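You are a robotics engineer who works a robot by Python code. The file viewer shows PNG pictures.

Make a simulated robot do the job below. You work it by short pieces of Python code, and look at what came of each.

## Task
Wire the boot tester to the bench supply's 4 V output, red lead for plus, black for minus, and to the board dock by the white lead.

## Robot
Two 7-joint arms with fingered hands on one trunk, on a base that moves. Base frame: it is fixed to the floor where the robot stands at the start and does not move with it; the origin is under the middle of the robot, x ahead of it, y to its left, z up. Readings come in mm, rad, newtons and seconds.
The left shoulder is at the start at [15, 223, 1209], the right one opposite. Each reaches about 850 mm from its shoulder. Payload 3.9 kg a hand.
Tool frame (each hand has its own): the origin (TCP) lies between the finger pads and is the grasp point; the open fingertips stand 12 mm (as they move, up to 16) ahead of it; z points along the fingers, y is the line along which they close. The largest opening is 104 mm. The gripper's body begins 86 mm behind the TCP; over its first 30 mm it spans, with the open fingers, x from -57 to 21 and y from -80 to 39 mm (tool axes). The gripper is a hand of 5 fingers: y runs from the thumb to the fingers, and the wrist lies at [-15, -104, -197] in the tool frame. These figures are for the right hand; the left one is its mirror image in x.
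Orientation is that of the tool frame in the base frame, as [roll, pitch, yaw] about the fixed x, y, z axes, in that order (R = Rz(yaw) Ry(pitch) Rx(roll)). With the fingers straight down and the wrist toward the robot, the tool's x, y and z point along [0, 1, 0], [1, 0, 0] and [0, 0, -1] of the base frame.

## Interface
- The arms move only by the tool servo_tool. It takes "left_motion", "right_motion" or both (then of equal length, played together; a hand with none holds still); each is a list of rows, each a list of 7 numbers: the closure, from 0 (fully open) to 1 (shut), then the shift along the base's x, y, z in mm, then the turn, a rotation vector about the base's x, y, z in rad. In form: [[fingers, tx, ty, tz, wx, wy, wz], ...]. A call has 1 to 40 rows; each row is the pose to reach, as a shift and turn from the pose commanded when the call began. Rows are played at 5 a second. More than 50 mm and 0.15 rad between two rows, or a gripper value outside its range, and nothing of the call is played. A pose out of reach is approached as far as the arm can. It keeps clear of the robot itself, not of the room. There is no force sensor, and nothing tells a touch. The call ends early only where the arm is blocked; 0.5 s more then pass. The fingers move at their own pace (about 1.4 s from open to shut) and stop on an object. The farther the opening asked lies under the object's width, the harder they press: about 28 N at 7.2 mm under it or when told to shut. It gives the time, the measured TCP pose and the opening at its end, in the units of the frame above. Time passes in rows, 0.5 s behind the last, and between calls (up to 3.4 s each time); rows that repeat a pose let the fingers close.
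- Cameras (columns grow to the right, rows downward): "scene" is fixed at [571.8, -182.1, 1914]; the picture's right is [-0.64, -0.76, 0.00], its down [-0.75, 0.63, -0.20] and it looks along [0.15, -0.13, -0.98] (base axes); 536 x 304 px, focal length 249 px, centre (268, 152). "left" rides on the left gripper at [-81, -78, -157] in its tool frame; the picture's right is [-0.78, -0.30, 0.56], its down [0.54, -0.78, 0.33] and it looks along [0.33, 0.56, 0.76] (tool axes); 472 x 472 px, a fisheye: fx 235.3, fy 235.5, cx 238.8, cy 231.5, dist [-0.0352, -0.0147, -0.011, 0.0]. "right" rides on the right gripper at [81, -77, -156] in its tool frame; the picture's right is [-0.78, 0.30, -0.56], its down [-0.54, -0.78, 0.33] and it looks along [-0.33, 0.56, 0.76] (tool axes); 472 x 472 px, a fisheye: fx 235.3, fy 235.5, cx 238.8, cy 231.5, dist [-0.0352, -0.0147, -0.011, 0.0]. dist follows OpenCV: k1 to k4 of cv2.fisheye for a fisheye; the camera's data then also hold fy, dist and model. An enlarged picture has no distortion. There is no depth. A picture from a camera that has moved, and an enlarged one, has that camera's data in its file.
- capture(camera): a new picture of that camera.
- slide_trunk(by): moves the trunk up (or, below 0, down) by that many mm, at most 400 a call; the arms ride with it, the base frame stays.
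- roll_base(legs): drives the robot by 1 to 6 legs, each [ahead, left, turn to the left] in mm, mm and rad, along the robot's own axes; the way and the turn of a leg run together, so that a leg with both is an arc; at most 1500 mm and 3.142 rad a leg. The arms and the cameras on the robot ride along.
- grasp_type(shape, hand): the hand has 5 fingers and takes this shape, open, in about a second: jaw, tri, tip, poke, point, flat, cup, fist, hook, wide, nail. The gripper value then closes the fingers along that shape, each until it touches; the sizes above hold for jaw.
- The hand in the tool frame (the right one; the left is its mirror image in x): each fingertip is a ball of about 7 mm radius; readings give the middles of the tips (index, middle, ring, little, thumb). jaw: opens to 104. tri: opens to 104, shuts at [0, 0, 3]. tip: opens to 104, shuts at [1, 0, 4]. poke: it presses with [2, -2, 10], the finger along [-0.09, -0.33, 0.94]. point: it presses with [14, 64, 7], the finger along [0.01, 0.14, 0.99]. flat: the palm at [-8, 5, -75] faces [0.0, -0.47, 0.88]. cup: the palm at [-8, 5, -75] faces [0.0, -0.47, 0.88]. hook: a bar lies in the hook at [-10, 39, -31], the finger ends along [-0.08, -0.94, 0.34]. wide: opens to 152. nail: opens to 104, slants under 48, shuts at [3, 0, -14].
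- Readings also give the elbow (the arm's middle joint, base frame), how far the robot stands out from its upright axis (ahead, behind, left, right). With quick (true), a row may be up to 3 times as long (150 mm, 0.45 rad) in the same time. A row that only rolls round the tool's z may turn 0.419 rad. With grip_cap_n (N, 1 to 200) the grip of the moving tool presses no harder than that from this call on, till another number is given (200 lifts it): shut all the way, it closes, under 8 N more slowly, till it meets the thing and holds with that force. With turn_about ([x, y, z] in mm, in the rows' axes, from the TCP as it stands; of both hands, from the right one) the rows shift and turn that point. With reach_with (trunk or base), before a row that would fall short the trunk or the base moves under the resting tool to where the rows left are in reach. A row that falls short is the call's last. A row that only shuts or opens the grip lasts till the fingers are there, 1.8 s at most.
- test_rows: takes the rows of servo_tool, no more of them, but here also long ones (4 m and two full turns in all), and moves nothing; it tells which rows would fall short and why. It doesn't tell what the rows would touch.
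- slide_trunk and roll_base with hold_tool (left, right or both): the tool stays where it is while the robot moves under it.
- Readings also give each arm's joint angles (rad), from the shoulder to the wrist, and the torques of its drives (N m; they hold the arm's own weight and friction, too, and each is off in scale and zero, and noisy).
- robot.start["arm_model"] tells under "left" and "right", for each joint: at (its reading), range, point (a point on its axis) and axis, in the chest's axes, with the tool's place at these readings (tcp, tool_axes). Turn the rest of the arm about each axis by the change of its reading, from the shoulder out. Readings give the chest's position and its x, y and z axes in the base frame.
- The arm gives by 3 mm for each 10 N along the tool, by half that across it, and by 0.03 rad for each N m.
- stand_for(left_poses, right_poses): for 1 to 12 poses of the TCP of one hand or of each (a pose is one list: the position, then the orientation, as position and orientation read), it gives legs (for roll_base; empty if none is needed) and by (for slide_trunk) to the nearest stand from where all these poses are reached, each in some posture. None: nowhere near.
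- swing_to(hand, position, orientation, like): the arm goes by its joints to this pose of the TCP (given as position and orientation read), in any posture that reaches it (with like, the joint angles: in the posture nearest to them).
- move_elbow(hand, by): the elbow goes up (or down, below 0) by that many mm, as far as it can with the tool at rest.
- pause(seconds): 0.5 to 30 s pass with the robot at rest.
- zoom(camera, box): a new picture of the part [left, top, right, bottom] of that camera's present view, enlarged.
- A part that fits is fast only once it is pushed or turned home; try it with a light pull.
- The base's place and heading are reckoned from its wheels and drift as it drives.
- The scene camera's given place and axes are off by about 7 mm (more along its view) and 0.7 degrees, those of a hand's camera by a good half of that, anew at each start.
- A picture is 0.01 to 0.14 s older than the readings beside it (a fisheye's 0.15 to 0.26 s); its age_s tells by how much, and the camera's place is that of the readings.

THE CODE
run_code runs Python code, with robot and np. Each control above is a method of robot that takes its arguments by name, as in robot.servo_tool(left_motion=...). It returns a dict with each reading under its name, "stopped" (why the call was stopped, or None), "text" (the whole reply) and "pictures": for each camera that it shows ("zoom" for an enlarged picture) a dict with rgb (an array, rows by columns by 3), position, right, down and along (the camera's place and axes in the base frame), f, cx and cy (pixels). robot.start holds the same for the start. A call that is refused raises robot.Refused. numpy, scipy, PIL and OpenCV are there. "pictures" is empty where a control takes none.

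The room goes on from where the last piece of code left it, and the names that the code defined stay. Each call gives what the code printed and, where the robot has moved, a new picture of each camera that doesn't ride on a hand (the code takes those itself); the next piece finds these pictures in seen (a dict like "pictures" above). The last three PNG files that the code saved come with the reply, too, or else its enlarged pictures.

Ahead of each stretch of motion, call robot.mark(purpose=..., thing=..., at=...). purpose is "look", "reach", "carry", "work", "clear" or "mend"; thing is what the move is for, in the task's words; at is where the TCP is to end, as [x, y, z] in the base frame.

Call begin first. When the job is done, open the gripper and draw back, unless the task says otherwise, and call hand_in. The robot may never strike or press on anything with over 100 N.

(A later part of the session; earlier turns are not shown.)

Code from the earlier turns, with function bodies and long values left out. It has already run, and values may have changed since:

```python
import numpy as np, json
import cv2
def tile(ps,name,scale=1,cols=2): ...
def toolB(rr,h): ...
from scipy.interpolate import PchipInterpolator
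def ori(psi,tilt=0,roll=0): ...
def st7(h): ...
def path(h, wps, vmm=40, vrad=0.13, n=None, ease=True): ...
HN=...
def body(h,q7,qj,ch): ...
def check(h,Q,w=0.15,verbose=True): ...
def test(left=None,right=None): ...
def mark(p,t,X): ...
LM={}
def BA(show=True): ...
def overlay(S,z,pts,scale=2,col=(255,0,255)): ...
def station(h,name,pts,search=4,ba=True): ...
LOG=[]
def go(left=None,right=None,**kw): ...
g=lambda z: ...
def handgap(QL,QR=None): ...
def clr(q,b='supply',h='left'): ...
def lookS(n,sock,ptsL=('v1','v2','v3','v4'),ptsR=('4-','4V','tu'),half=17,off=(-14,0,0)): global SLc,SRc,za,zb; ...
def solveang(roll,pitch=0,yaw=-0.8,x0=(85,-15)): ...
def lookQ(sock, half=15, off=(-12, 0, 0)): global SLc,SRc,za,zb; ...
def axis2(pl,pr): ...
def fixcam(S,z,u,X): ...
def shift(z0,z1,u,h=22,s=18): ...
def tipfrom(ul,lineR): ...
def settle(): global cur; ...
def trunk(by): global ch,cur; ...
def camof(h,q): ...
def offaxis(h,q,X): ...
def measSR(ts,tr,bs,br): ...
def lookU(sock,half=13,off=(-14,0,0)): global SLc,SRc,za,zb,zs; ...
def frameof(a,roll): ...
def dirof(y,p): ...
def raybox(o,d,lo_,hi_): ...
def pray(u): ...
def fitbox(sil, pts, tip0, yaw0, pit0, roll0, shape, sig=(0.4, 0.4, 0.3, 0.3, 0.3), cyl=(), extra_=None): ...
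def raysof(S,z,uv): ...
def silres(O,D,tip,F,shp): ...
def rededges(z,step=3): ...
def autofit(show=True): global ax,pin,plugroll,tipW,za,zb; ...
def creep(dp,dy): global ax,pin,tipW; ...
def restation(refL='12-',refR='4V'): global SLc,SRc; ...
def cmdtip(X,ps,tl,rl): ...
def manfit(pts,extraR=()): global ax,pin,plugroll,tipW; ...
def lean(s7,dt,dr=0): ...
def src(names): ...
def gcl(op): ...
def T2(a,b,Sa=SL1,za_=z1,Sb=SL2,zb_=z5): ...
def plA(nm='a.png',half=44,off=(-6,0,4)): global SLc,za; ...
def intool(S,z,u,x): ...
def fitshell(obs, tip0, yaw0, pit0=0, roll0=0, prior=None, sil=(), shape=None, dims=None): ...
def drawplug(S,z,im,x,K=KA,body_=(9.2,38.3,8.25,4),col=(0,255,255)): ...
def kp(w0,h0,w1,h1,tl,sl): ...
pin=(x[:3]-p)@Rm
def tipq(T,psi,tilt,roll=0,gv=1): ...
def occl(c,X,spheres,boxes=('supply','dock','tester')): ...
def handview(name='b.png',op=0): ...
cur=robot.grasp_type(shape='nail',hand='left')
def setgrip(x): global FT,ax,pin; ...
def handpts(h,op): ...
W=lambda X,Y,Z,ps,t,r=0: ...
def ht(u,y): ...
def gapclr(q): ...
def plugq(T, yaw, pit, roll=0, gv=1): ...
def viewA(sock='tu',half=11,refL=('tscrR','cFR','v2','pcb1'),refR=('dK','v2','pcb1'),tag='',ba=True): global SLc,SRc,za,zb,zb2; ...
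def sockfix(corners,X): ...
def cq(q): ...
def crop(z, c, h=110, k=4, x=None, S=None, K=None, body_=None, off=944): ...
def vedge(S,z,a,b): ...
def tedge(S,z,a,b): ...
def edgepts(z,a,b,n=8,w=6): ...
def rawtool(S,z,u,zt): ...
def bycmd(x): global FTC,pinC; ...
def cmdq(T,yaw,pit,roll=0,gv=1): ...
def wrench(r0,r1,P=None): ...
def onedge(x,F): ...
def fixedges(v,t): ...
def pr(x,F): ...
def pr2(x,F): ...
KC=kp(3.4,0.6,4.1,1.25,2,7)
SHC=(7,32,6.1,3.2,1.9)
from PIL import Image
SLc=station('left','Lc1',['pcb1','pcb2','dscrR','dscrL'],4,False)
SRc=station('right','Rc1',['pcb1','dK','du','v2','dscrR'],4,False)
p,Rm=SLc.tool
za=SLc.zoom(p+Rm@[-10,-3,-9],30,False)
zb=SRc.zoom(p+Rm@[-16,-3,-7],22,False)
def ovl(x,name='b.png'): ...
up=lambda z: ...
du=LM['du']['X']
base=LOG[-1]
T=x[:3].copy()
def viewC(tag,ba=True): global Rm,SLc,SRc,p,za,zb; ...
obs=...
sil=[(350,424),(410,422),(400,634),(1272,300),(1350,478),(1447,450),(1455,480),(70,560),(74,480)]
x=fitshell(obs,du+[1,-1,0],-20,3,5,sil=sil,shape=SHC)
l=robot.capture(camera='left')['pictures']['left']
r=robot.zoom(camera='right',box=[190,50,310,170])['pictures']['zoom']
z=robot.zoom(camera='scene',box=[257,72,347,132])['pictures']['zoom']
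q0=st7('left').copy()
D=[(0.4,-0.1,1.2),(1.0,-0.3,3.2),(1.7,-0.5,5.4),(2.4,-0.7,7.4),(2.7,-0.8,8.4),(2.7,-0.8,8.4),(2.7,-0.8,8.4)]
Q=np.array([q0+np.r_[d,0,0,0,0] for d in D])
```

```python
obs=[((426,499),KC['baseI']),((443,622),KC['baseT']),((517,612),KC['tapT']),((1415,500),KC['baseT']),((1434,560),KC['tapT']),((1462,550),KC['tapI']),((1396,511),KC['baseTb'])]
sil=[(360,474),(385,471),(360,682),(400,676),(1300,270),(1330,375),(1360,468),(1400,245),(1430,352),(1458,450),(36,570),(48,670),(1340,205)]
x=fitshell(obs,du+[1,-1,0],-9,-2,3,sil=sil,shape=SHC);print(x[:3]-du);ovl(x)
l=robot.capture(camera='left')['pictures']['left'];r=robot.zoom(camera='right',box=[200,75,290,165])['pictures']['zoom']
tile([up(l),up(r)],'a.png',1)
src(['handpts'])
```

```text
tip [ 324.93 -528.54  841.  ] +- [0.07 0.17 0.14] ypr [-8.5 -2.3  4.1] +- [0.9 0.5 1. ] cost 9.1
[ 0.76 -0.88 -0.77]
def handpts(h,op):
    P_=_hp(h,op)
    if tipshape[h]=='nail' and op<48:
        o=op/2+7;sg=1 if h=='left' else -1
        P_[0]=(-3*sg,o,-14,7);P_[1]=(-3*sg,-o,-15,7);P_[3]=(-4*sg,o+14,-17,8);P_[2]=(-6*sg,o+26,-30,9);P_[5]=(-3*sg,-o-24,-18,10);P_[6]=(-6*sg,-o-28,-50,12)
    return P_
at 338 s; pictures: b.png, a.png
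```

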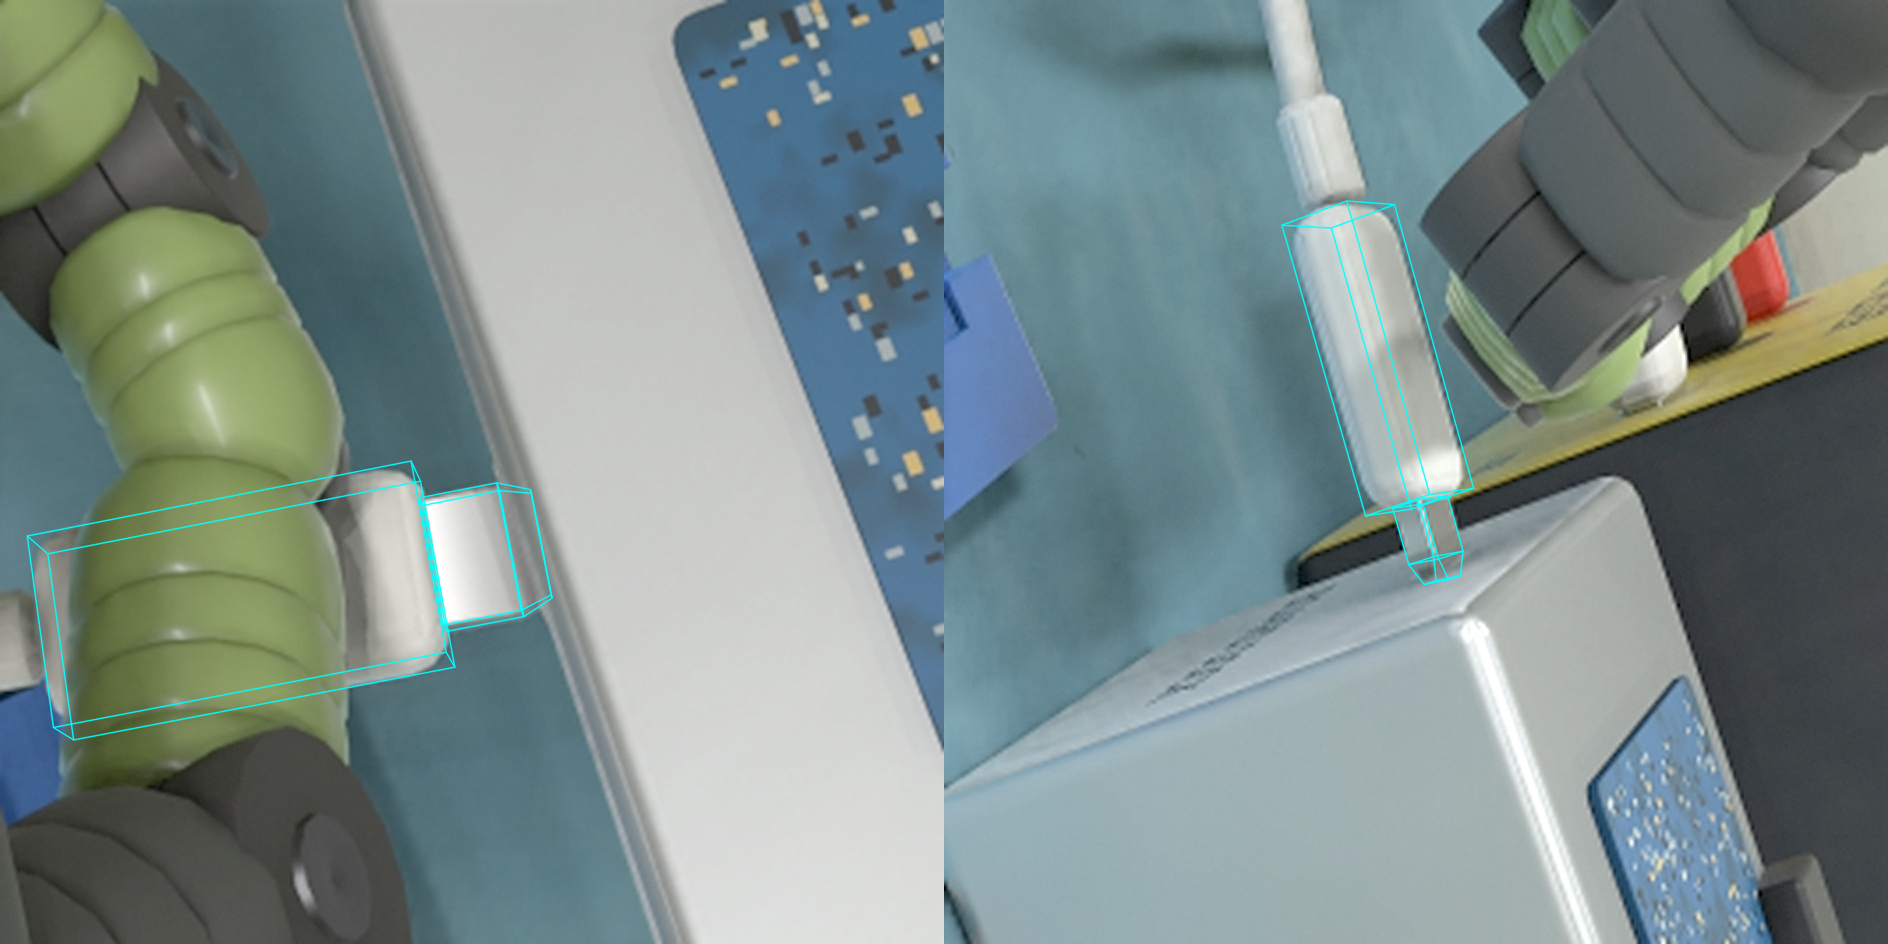

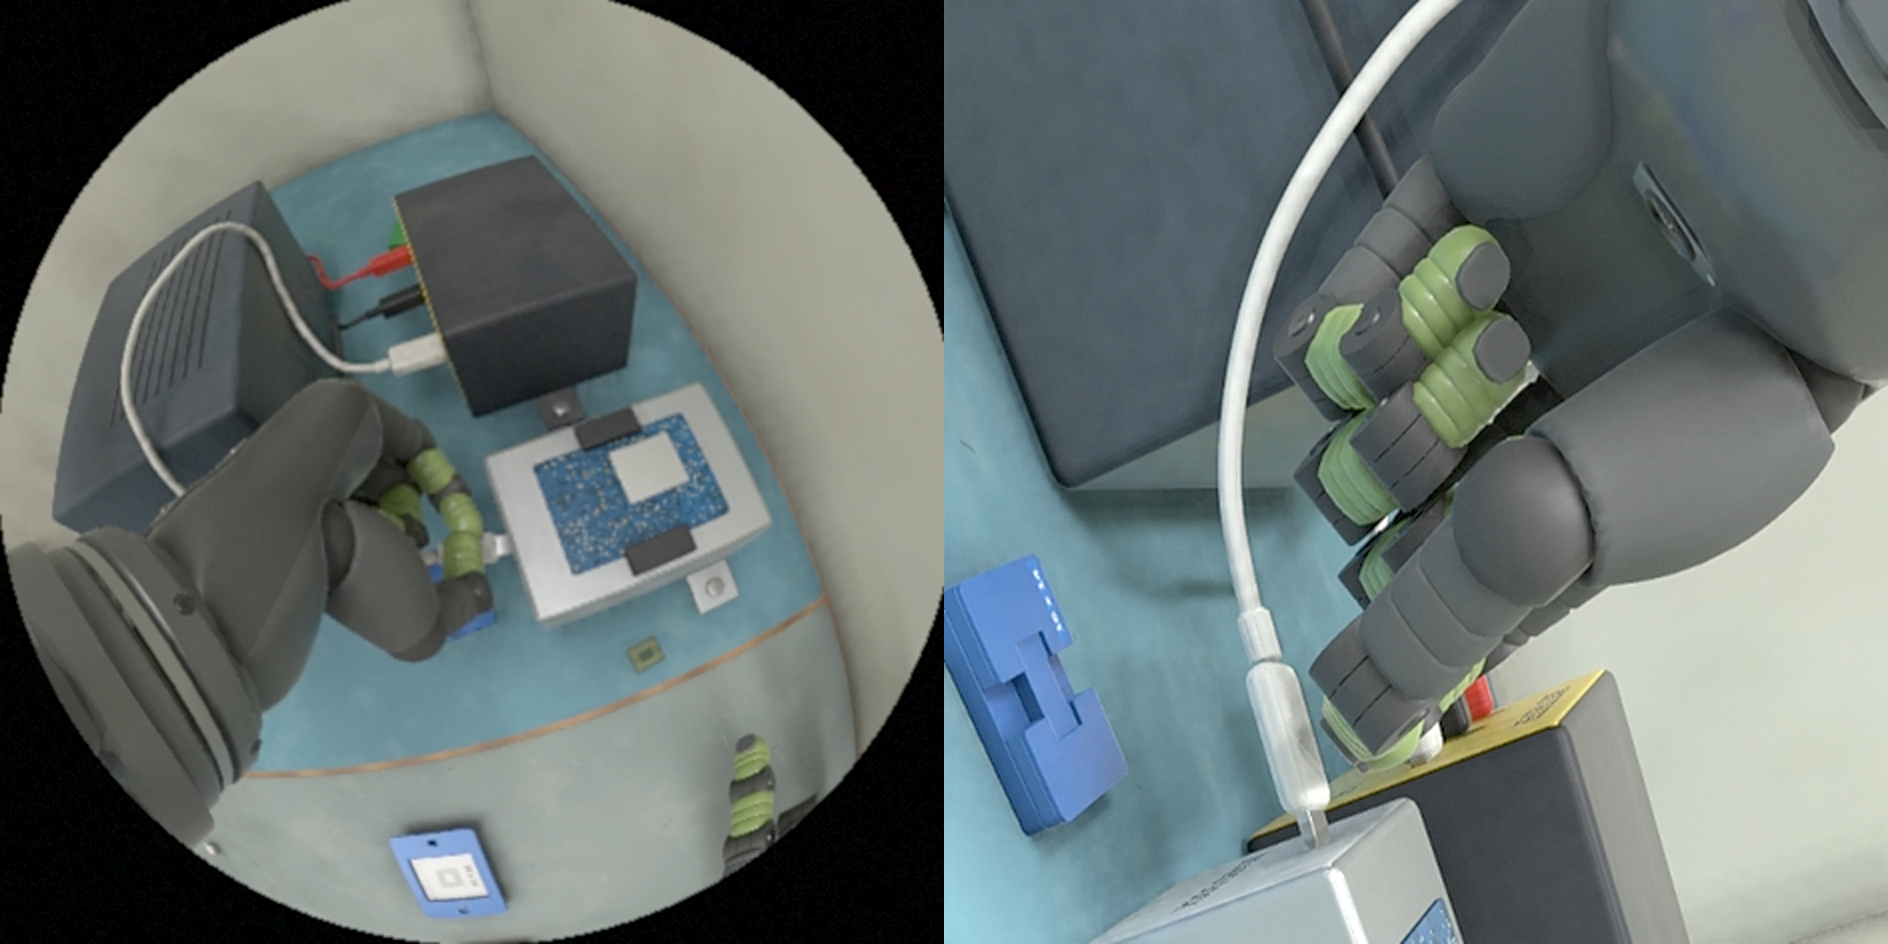

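```python
print(list(zip(HN,handpts('left',22).round().tolist())))
cp=[(1250,600),(1235,530),(1230,460),(1235,390),(1250,315),(1275,245),(1310,175),(1355,105),(1400,45),(1440,3)]
rz=r
def rayz(S,z,u,v):
    o,d=S.ray(z,u,v);return o,d/np.linalg.norm(d)
zr=SRc.zoom(np.array([255,-520,860.]),45,False);zl=SLc.zoom(np.array([225,-490,900.]),60,False)
tile([up(zl),up(zr)],'a.png',1)
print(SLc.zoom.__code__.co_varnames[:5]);print(camof('left',st7('left')),camof('right',st7('right')))
```

```text
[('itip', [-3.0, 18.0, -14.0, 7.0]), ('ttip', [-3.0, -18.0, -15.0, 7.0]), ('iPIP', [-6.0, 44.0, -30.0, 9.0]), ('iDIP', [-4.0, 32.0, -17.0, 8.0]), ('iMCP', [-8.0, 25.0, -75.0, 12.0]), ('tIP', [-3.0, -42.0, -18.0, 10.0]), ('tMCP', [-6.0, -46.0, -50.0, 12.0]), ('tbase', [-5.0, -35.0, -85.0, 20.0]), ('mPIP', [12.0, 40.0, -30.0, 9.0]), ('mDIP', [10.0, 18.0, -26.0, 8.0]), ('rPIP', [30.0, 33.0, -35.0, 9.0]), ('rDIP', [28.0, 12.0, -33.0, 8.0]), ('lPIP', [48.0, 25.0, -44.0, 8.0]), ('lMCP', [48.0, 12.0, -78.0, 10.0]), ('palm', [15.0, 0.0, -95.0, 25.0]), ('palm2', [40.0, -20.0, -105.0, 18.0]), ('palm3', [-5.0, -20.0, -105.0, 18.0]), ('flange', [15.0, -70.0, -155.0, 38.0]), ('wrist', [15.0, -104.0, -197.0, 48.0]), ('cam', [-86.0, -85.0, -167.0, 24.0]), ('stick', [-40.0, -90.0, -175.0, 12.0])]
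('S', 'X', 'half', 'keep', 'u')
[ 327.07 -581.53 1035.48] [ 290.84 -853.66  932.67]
at 341 s; pictures: a.png
```

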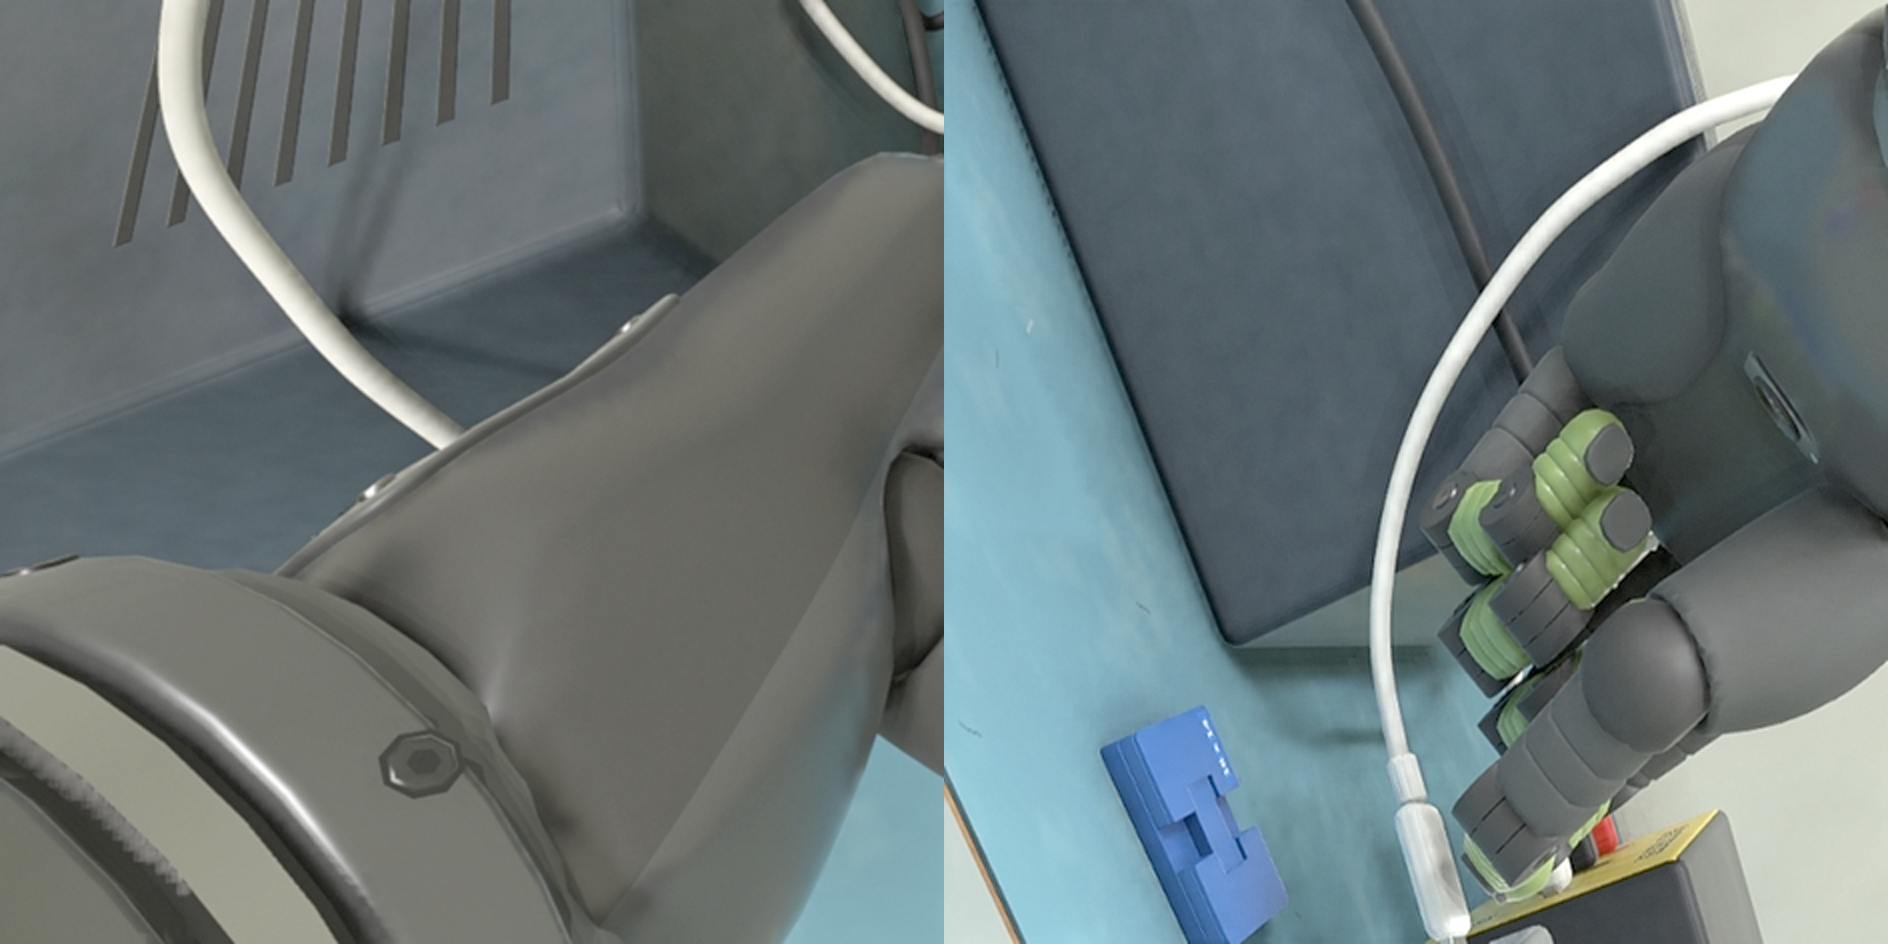

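```python
cp=np.array([(1402,755),(1386,690),(1380,620),(1388,550),(1405,480),(1432,405),(1470,335),(1520,265),(1580,197),(1645,147),(1712,112)],float)
sL=np.r_[0,np.cumsum(np.linalg.norm(np.diff(cp,axis=0),axis=1))];sL=sL/sL[-1]*150
F=frameof(dirof(x[3],x[4]),x[5]);P0=x[:3]-40*F[0]
cord=[]
for u,s in zip(cp,sL):
    o,d=SRc.ray(zr,(u[0]-944)/2,u[1]/2);Y=P0[1]+0.148*s+0.0014*s*s;cord.append(o+d*(Y-o[1])/d[1])
cord=np.array(cord);print(P0,cord.round(),np.linalg.norm(np.diff(cord,axis=0),axis=1).sum())
cordD=PchipInterpolator(sL,cord,axis=0)(np.linspace(0,150,80))
EX=np.array([(46,6,-41,8.),(28,12,-33,8),(10,18,-26,8),(47,15,-42,8),(29,22,-34,8.5),(11,29,-28,8.5)])
def cordclr(q):
    Pp,rad,nm=body('left',np.array(q,float),None,None);Pe=q[:3]+EX[:,:3]@ori(*q[3:6]).T
    Pp=np.vstack([Pp,Pe]);rad=np.r_[rad,EX[:,3]];nm=nm+['lDIP','rDIP','mDIP','lmid','rmid','mmid']
    d=np.linalg.norm(Pp[:,None]-cordD[None],axis=2).min(1)-rad-1.8;k=d[2:].argmin()+2;return '%4.0f %s'%(d[k],nm[k])
print('now',cordclr(st7('left')),'before',cordclr(q0))
bc=np.array([-3.7,-2,-14.5]);G=x[:3]-24*F[0];print(G)
for ps in (82,86,90):
  for t in (-10,0,6,12,18):
    q=np.r_[G-ori(ps,t,-3)@bc,ps,t,-3,0.8];qe=q.copy();qe[0]+=7;qe[6]=0.92
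    print(ps,t,q[:3].round(1),'cord',cordclr(q),'dock',clr(q,'dock'),'end',clr(qe,'dock'),'sup',clr(q),'tester',clr(qe,'tester'))
print([ (np.array(t)-toolB(cur,'left')[0]) for t in []])
```

```text
[ 285.4  -522.65  842.61] [[ 284. -523.  843.]
 [ 272. -520.  844.]
 [ 261. -518.  847.]
 [ 250. -514.  852.]
 [ 241. -511.  858.]
 [ 231. -506.  867.]
 [ 223. -500.  876.]
 [ 215. -493.  888.]
 [ 209. -485.  901.]
 [ 205. -477.  914.]
 [ 203. -469.  926.]] 138.37245086318745
now    0 lmid before   -5 lmid
[ 301.22 -525.01  841.97]
82 -10 [ 300.5 -522.1  827.2] cord   -3 lDIP dock  12 iPIP   end   4 iPIP   sup  13 lPIP   tester  39 iPIP  
82 0 [ 297.9 -521.8  827.6] cord    6 lDIP dock   9 iPIP   end   1 iPIP   sup  14 lPIP   tester  39 iPIP  
82 6 [ 296.5 -521.6  828.1] cord   12 lDIP dock   8 iPIP   end   0 iPIP   sup  16 lPIP   tester  39 iPIP  
82 12 [ 295.  -521.4  828.7] cord   15 mDIP dock   6 iPIP   end  -1 iPIP   sup  18 lPIP   tester  39 iPIP  
82 18 [ 293.7 -521.3  829.4] cord   16 mDIP dock   5 iPIP   end  -3 iPIP   sup  20 lPIP   tester  38 iPIP  
86 -10 [ 300.3 -522.2  827.2] cord   -4 lDIP dock  14 iDIP   end   6 iPIP   sup  15 rPIP   tester  40 iPIP  
86 0 [ 297.7 -522.   827.6] cord    6 lDIP dock  12 iPIP   end   4 iPIP   sup  18 lPIP   tester  39 iPIP  
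86 6 [ 296.2 -521.9  828.1] cord   12 lDIP dock  11 iPIP   end   2 iPIP   sup  18 lPIP   tester  39 iPIP  
86 12 [ 294.8 -521.9  828.7] cord   14 mDIP dock   9 iPIP   end   1 iPIP   sup  20 lPIP   tester  38 iPIP  
86 18 [ 293.4 -521.8  829.4] cord   15 mDIP dock   8 iPIP   end   0 iPIP   sup  22 lPIP   tester  38 iPIP  
90 -10 [ 300.1 -522.2  827.2] cord   -4 lmid dock  16 tIP    end   9 tIP    sup  16 rPIP   tester  41 iPIP  
90 0 [ 297.5 -522.3  827.6] cord    6 lmid dock  15 iPIP   end   6 iPIP   sup  18 rPIP   tester  40 iPIP  
90 6 [ 296.  -522.3  828.1] cord   11 rDIP dock  13 iPIP   end   5 iPIP   sup  19 rPIP   tester  39 iPIP  
90 12 [ 294.6 -522.3  828.7] cord   13 mDIP dock  10 tMCP   end   3 iPIP   sup  21 rPIP   tester  39 iPIP  
90 18 [ 293.2 -522.3  829.4] cord   14 mDIP dock   7 tMCP   end   2 iPIP   sup  24 rPIP   tester  38 iPIP  
[]
at 341 s; pictures: none, as the robot has not moved
```

```python
G=np.array([300.3,-526.6,842.0])
WB=lambda P,ps,t,r,gv:np.r_[np.array(P,float)-ori(ps,t,r)@bc,ps,t,r,gv]
qn=st7('left');print(qn[:3]+ori(*qn[3:6])@bc)
Q=path('left',[WB(G+[2,0,17],89.5,-9,2,0.78),WB(G+[0,0,11],88,0,-2,0.75),WB(G,87.5,2,-3,0.75)],vmm=6,vrad=0.11);Q=np.r_[Q,Q[-1:],Q[-1:]]
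for q in Q:print(q.round(1),(q[:3]+ori(*q[3:6])@bc).round(1),cordclr(q),clr(q,'dock'),clr(q))
check('left',Q);handgap(Q);test(Q)
```

```text
[ 307.47 -525.63  859.84]
[ 307.8 -525.7  844.9   91.1  -19.8    7.2    0.9] [ 306.4 -525.9  859.9]    2 lmid  12 tIP     17 rPIP  
[ 304.8 -525.5  844.7   90.5  -15.5    5.     0.9] [ 304.5 -526.2  859.7]    5 lmid  14 tIP     17 rPIP  
[ 301.6 -525.2  844.2   89.7  -10.3    2.6    0.8] [ 302.7 -526.5  859.2]    9 lmid  15 iDIP    16 rPIP  
[ 298.9 -524.7  842.7   88.9   -5.     0.2    0.8] [ 301.3 -526.7  857.5]   12 lmid  16 iDIP    17 rPIP  
[ 296.7 -524.   838.8   88.    -0.1   -2.     0.8] [ 300.3 -526.6  853.2]   14 lmid  16 iDIP    18 rPIP  
[ 296.3 -523.7  833.3   87.6    1.5   -2.8    0.8] [ 300.3 -526.6  847.6]   11 lmid  15 iPIP    18 rPIP  
[ 296.2 -523.7  829.4   87.5    2.    -3.     0.8] [ 300.3 -526.6  843.7]    9 lmid  14 iPIP    19 rPIP  
[ 296.2 -523.7  827.8   87.5    2.    -3.     0.8] [ 300.3 -526.6  842. ]    8 lmid  14 iPIP    19 rPIP  
[ 296.2 -523.7  827.8   87.5    2.    -3.     0.8] [ 300.3 -526.6  842. ]    8 lmid  14 iPIP    19 rPIP  
[ 296.2 -523.7  827.8   87.5    2.    -3.     0.8] [ 300.3 -526.6  842. ]    8 lmid  14 iPIP    19 rPIP  
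left 10 rows ikerr 0.0 q [ 1.04 -0.1  -1.44  0.77  0.57 -1.82  2.3 ] elbow [  64. -447. 1106.] {'table': (33, 'tIP', 7), 'supply': (17, 'rPIP', 2), 'tester': (36, 'iPIP', 4), 'dock': (13, 'tIP', 0), 'blue': (27, 'ttip', 9)}
handgap (62, 'cam', 'lPIP', 7)
every row is in reach
left fingertips at the last pose, as now bent (base frame): [[809.0, -660.0, 841.0], [796.0, -660.0, 885.0], [781.0, -652.0, 892.0], [772.0, -647.0, 898.0], [801.0, -665.0, 843.0]]
at 343 s; pictures: scene
```

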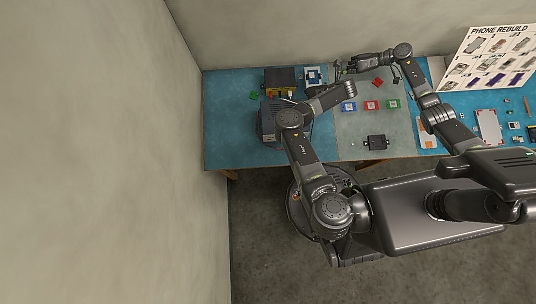

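```python
zc=SRc.zoom(du-[8,0,0],14,False)
a=cv2.cvtColor(g(zb),cv2.COLOR_RGB2GRAY).astype(np.float32);b=cv2.cvtColor(g(zc),cv2.COLOR_RGB2GRAY).astype(np.float32)
t=a[50:190,160:235];m=cv2.matchTemplate(b[30:210,140:255],t,cv2.TM_CCOEFF_NORMED);print(m.max(),np.unravel_index(m.argmax(),m.shape))
if m.max()>0.9 and max(abs(np.array(np.unravel_index(m.argmax(),m.shape))-20))<=6:
    mark('mend','white USB-C plug',Q[-1])
    rr=go(left=Q,grip_cap_n=15)
    viewC('c7')
else: tile([up(zb),up(zc)],'a.png',1)
```

```text
0.9993396 (np.int64(20), np.int64(20))
left at [ 296.64 -523.76  827.7 ] ang [87.56  2.01 -3.07] err [ 0.42 -0.09 -0.06] open 26.6 q [ 1.13 -0.09 -1.66  0.78  0.81 -1.76  2.38] elb [  73. -442. 1127.]
right at [ 399.65 -701.68  858.3 ] ang [110.15 -30.07 -15.07] err [-0.35 -1.68 -1.7 ] open 103.9 q [ 0.75  0.25 -0.35  0.8  -1.7   1.25  1.07] elb [  70. -916. 1047.]
t 346.8 stopped None chest [-231.26 -655.92 1267.9 ] tipsL [[-2.7, 20.2, -14.5], [-2.9, -20.8, -14.4]]
tau [22.17, -0.64, 3.1, -0.44, -0.54, -0.76, -0.03]
Lc7 matched ['pcb1', 'pcb2', 'dscrR']
Rc7 matched ['pcb1', 'pcb2']
n [ 0.77 -0.84 -0.25  0.61  0.69 -0.23] [-0.16  0.22  0.06 -0.38 -0.24 -0.04] pred tip rel [ -5.33   0.85 -20.08]
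at 347 s; pictures: scene, a.png
```

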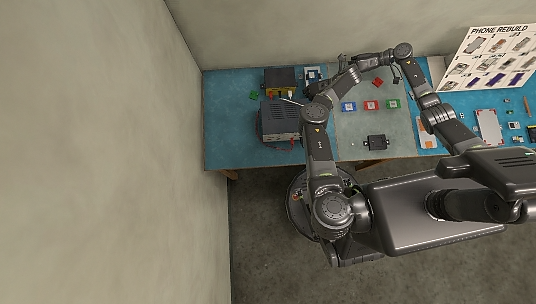

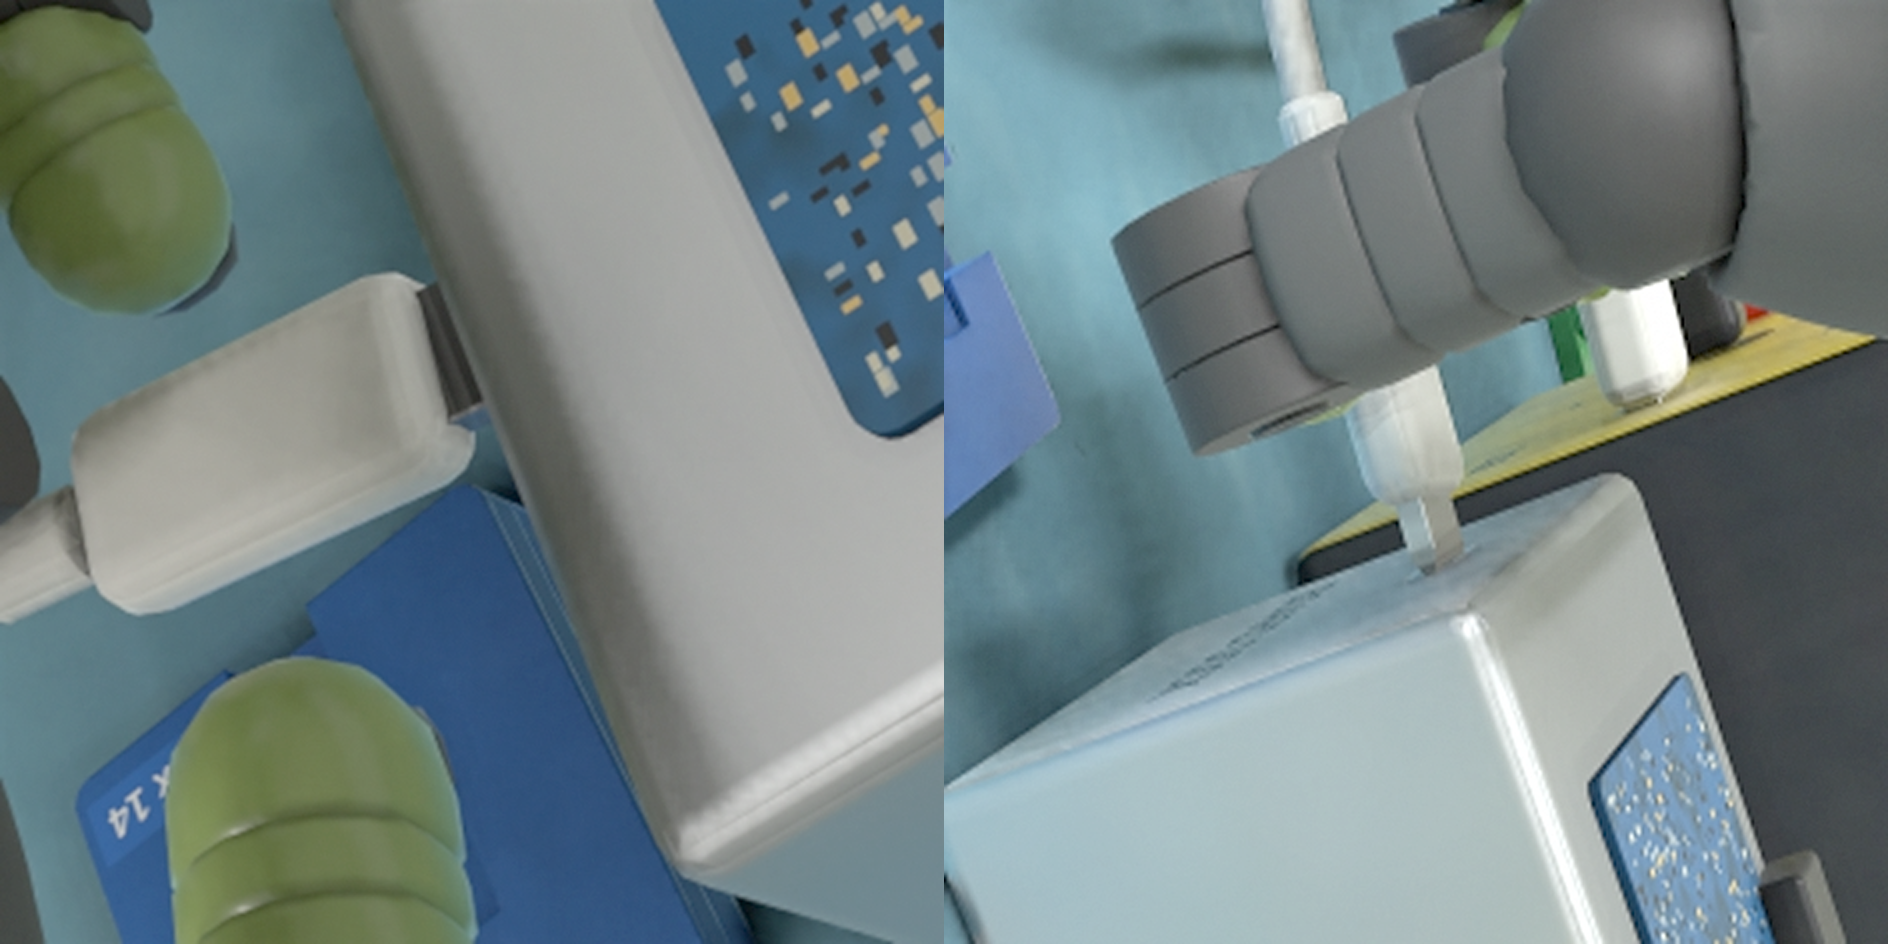

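```python
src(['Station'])
tl=np.array([[-2.7,20.2,-14.5],[-2.9,-20.8,-14.4]]);n=SLc.n
Pb=p+tl@Rm.T;print(Pb,Pb+n[:3],'plug pinch',x[:3]-25*F[0])
im=overlay(SLc,za,[list(b+n[:3])+[7] for b in Pb]);im=drawplug(SLc,za,im,x,KC,SHC[:4])
im2=overlay(SRc,zb,[list(b+n[:3])+[7] for b in Pb]);im2=drawplug(SRc,zb,im2,x,KC,SHC[:4])
tile([im,im2],'b.png',1)
```

```text
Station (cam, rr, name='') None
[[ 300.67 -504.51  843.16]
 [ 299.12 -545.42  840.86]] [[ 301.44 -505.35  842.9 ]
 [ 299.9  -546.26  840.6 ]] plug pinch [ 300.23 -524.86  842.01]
at 347 s; pictures: b.png
```

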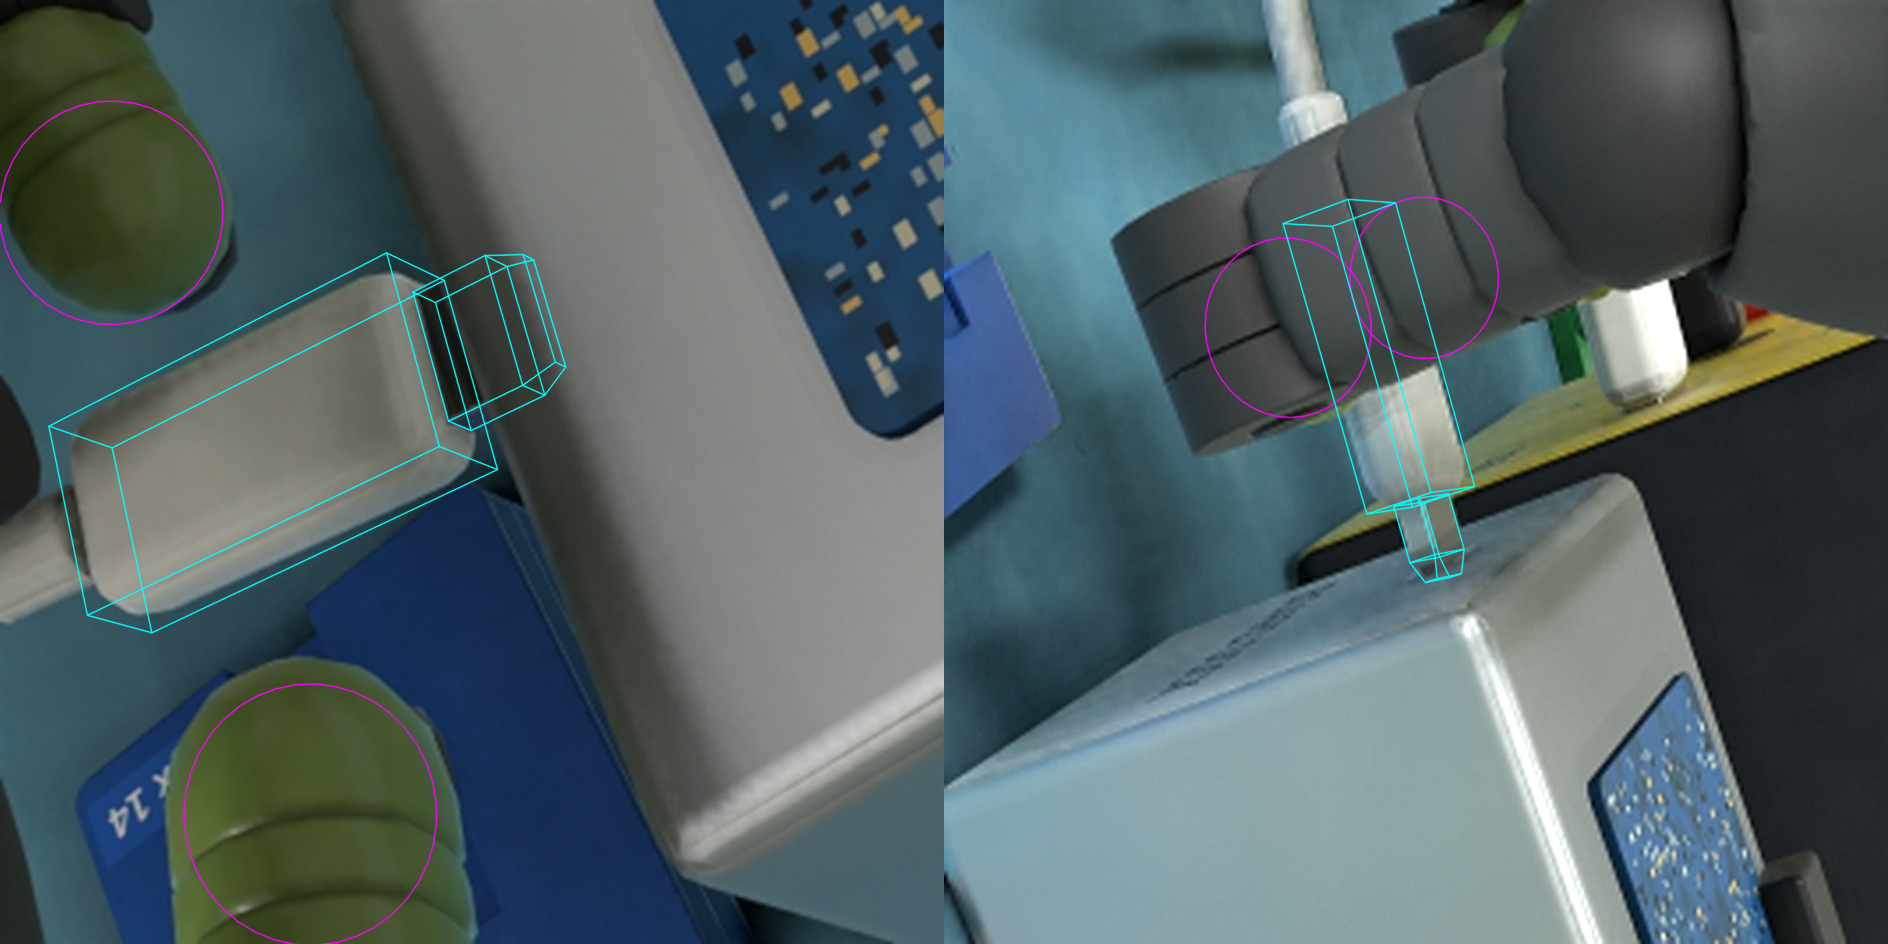

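```python
q0=st7('left').copy();base=LOG[-1]
qa=q0+[0,-0.6,-0.4,0,0,0,0];qa[6]=0.84;qb=qa.copy();qb[6]=1
mark('mend','white USB-C plug',qb)
rr=go(left=np.array([qa,qb,qb,qb]),grip_cap_n=20);print(wrench(base,LOG[-1]))
def viewC(tag,ba=True):
    global SLc,SRc,za,zb,p,Rm
    SLc=station('left','L'+tag,['pcb1','pcb2','dscrR','dscrL'],4,False);SRc=station('right','R'+tag,['pcb1','pcb2','dK','dscrR'],4,False)
    if ba:BA(False)
    p,Rm=SLc.tool;print('n',SLc.n*[1,1,1,1e3,1e3,1e3],SRc.n*[1,1,1,1e3,1e3,1e3])
    za=SLc.zoom(p+Rm@[-8,-2,-14],32,False);zb=SRc.zoom(du-[10,0,0],15,False)
    tile([up(za),up(zb)],'a.png',1)
viewC('c8')
```

```text
left at [ 296.44 -524.16  827.7 ] ang [87.68  1.89 -3.13] err [0.22 0.11 0.34] open 7.5 q [ 1.13 -0.09 -1.66  0.78  0.81 -1.76  2.38] elb [  73. -442. 1127.]
right at [ 399.67 -701.54  858.3 ] ang [110.15 -30.07 -15.07] err [-0.33 -1.54 -1.7 ] open 103.9 q [ 0.75  0.25 -0.35  0.8  -1.7   1.25  1.07] elb [  70. -916. 1046.]
t 349.4 stopped None chest [-231.26 -655.92 1267.9 ] tipsL [[-3.8, 9.6, -13.5], [-2.9, -12.2, -15.3]]
tau [20.89, -0.18, 2.74, -0.44, -0.47, -0.85, -0.04]
(array([ 0.5, -0.8,  1.2]), array([-0.52, -0.09, -0.1 ,  0.24, -0.02, -0.01,  0.01]))
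Lc8 matched ['pcb1', 'pcb2', 'dscrR']
Rc8 matched ['pcb1', 'pcb2']
n [ 1.35 -0.78 -0.33  0.63  1.17  0.35] [-0.1   0.17  0.05 -0.28 -0.17 -0.04]
at 349 s; pictures: scene, a.png
```

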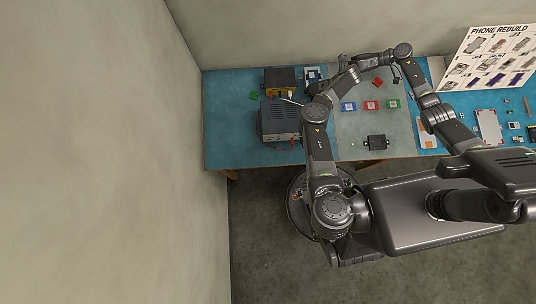

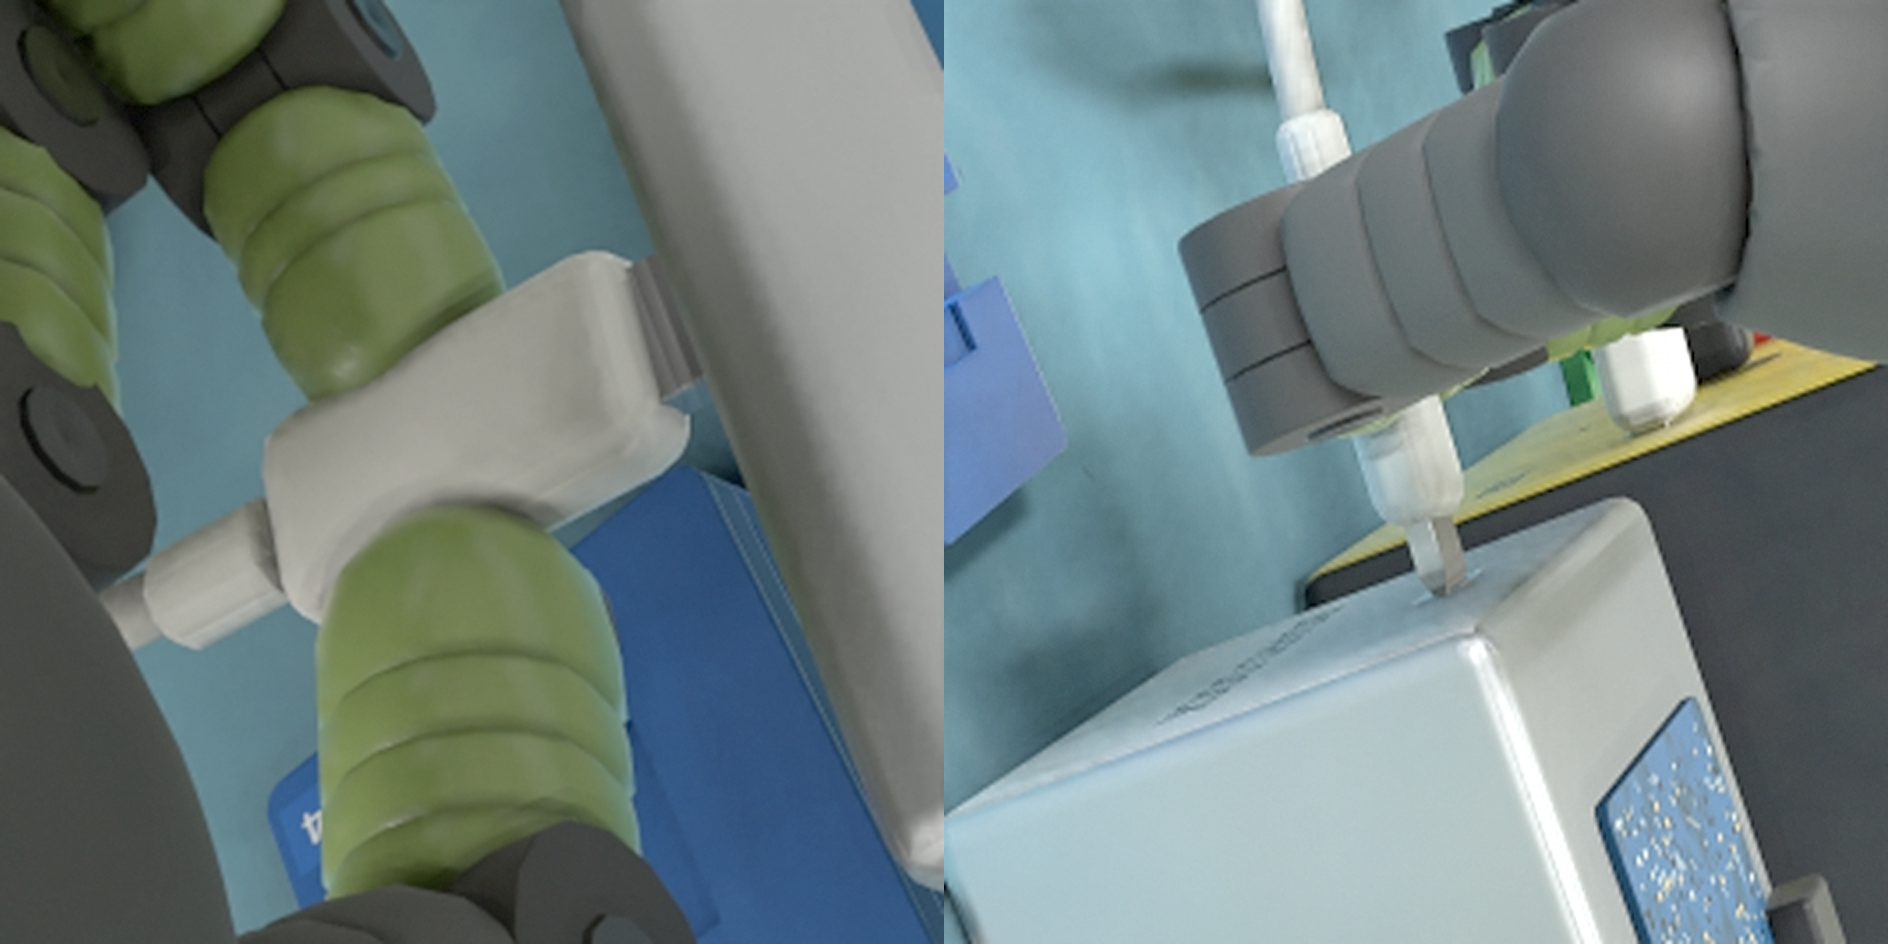

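```python
obs=[((631,263),KC['baseI']),((662,399),KC['baseT']),((1423,521),KC['baseT']),((1443,575),KC['tapT']),((1465,566),KC['tapI']),((1420,579),KC['tapTb']),((1404,528),KC['baseTb'])]
sil=[(330,399),(450,326),(560,261),(570,520),(660,470),(266,480),(285,585),(1358,445),(1374,497),(1446,415),(1462,475)]
x=fitshell(obs,du+[1,-1,0],-4,-2,3,sil=sil,shape=SHC);print(x[:3]-du);setgrip(x);ovl(x)
c=(1440,565)
im,bk=crop(zb,c,h=60,k=7);im2,_=crop(zb,c,h=60,k=7,x=x,S=SRc,K=KC,body_=SHC[:4])
def sockmarks(im2,c,h=60,k=7,off=(-0.46,0,-0.35)):
    for a in(-1,1):
        for b in(-1,1):
            u=SRc.px(zb,np.array([du+off+[0,a*4.65,b*1.75]]))[0]*2+[944,0];v=(u-[c[0]-h,c[1]-h])*k;cv2.circle(im2,(int(v[0]),int(v[1])),4,(255,0,255),1)
sockmarks(im2,c);tile([im,im2],'c.png',1);print(LM['du']['X'],du)
```

```text
tip [ 324.51 -528.53  841.07] +- [0.08 0.22 0.14] ypr [-5.3 -2.2 -1. ] +- [0.8 0.6 1.1] cost 12.5
[ 0.34 -0.87 -0.7 ]
pin [-27.77  -2.5  -14.45] pinch pt [ -0.81  -1.03 -14.51] gamma -0.1 yaw off -3.1 roll off 4.0
[ 323.78 -527.96  841.31] [ 324.18 -527.66  841.77]
at 349 s; pictures: b.png, c.png
```

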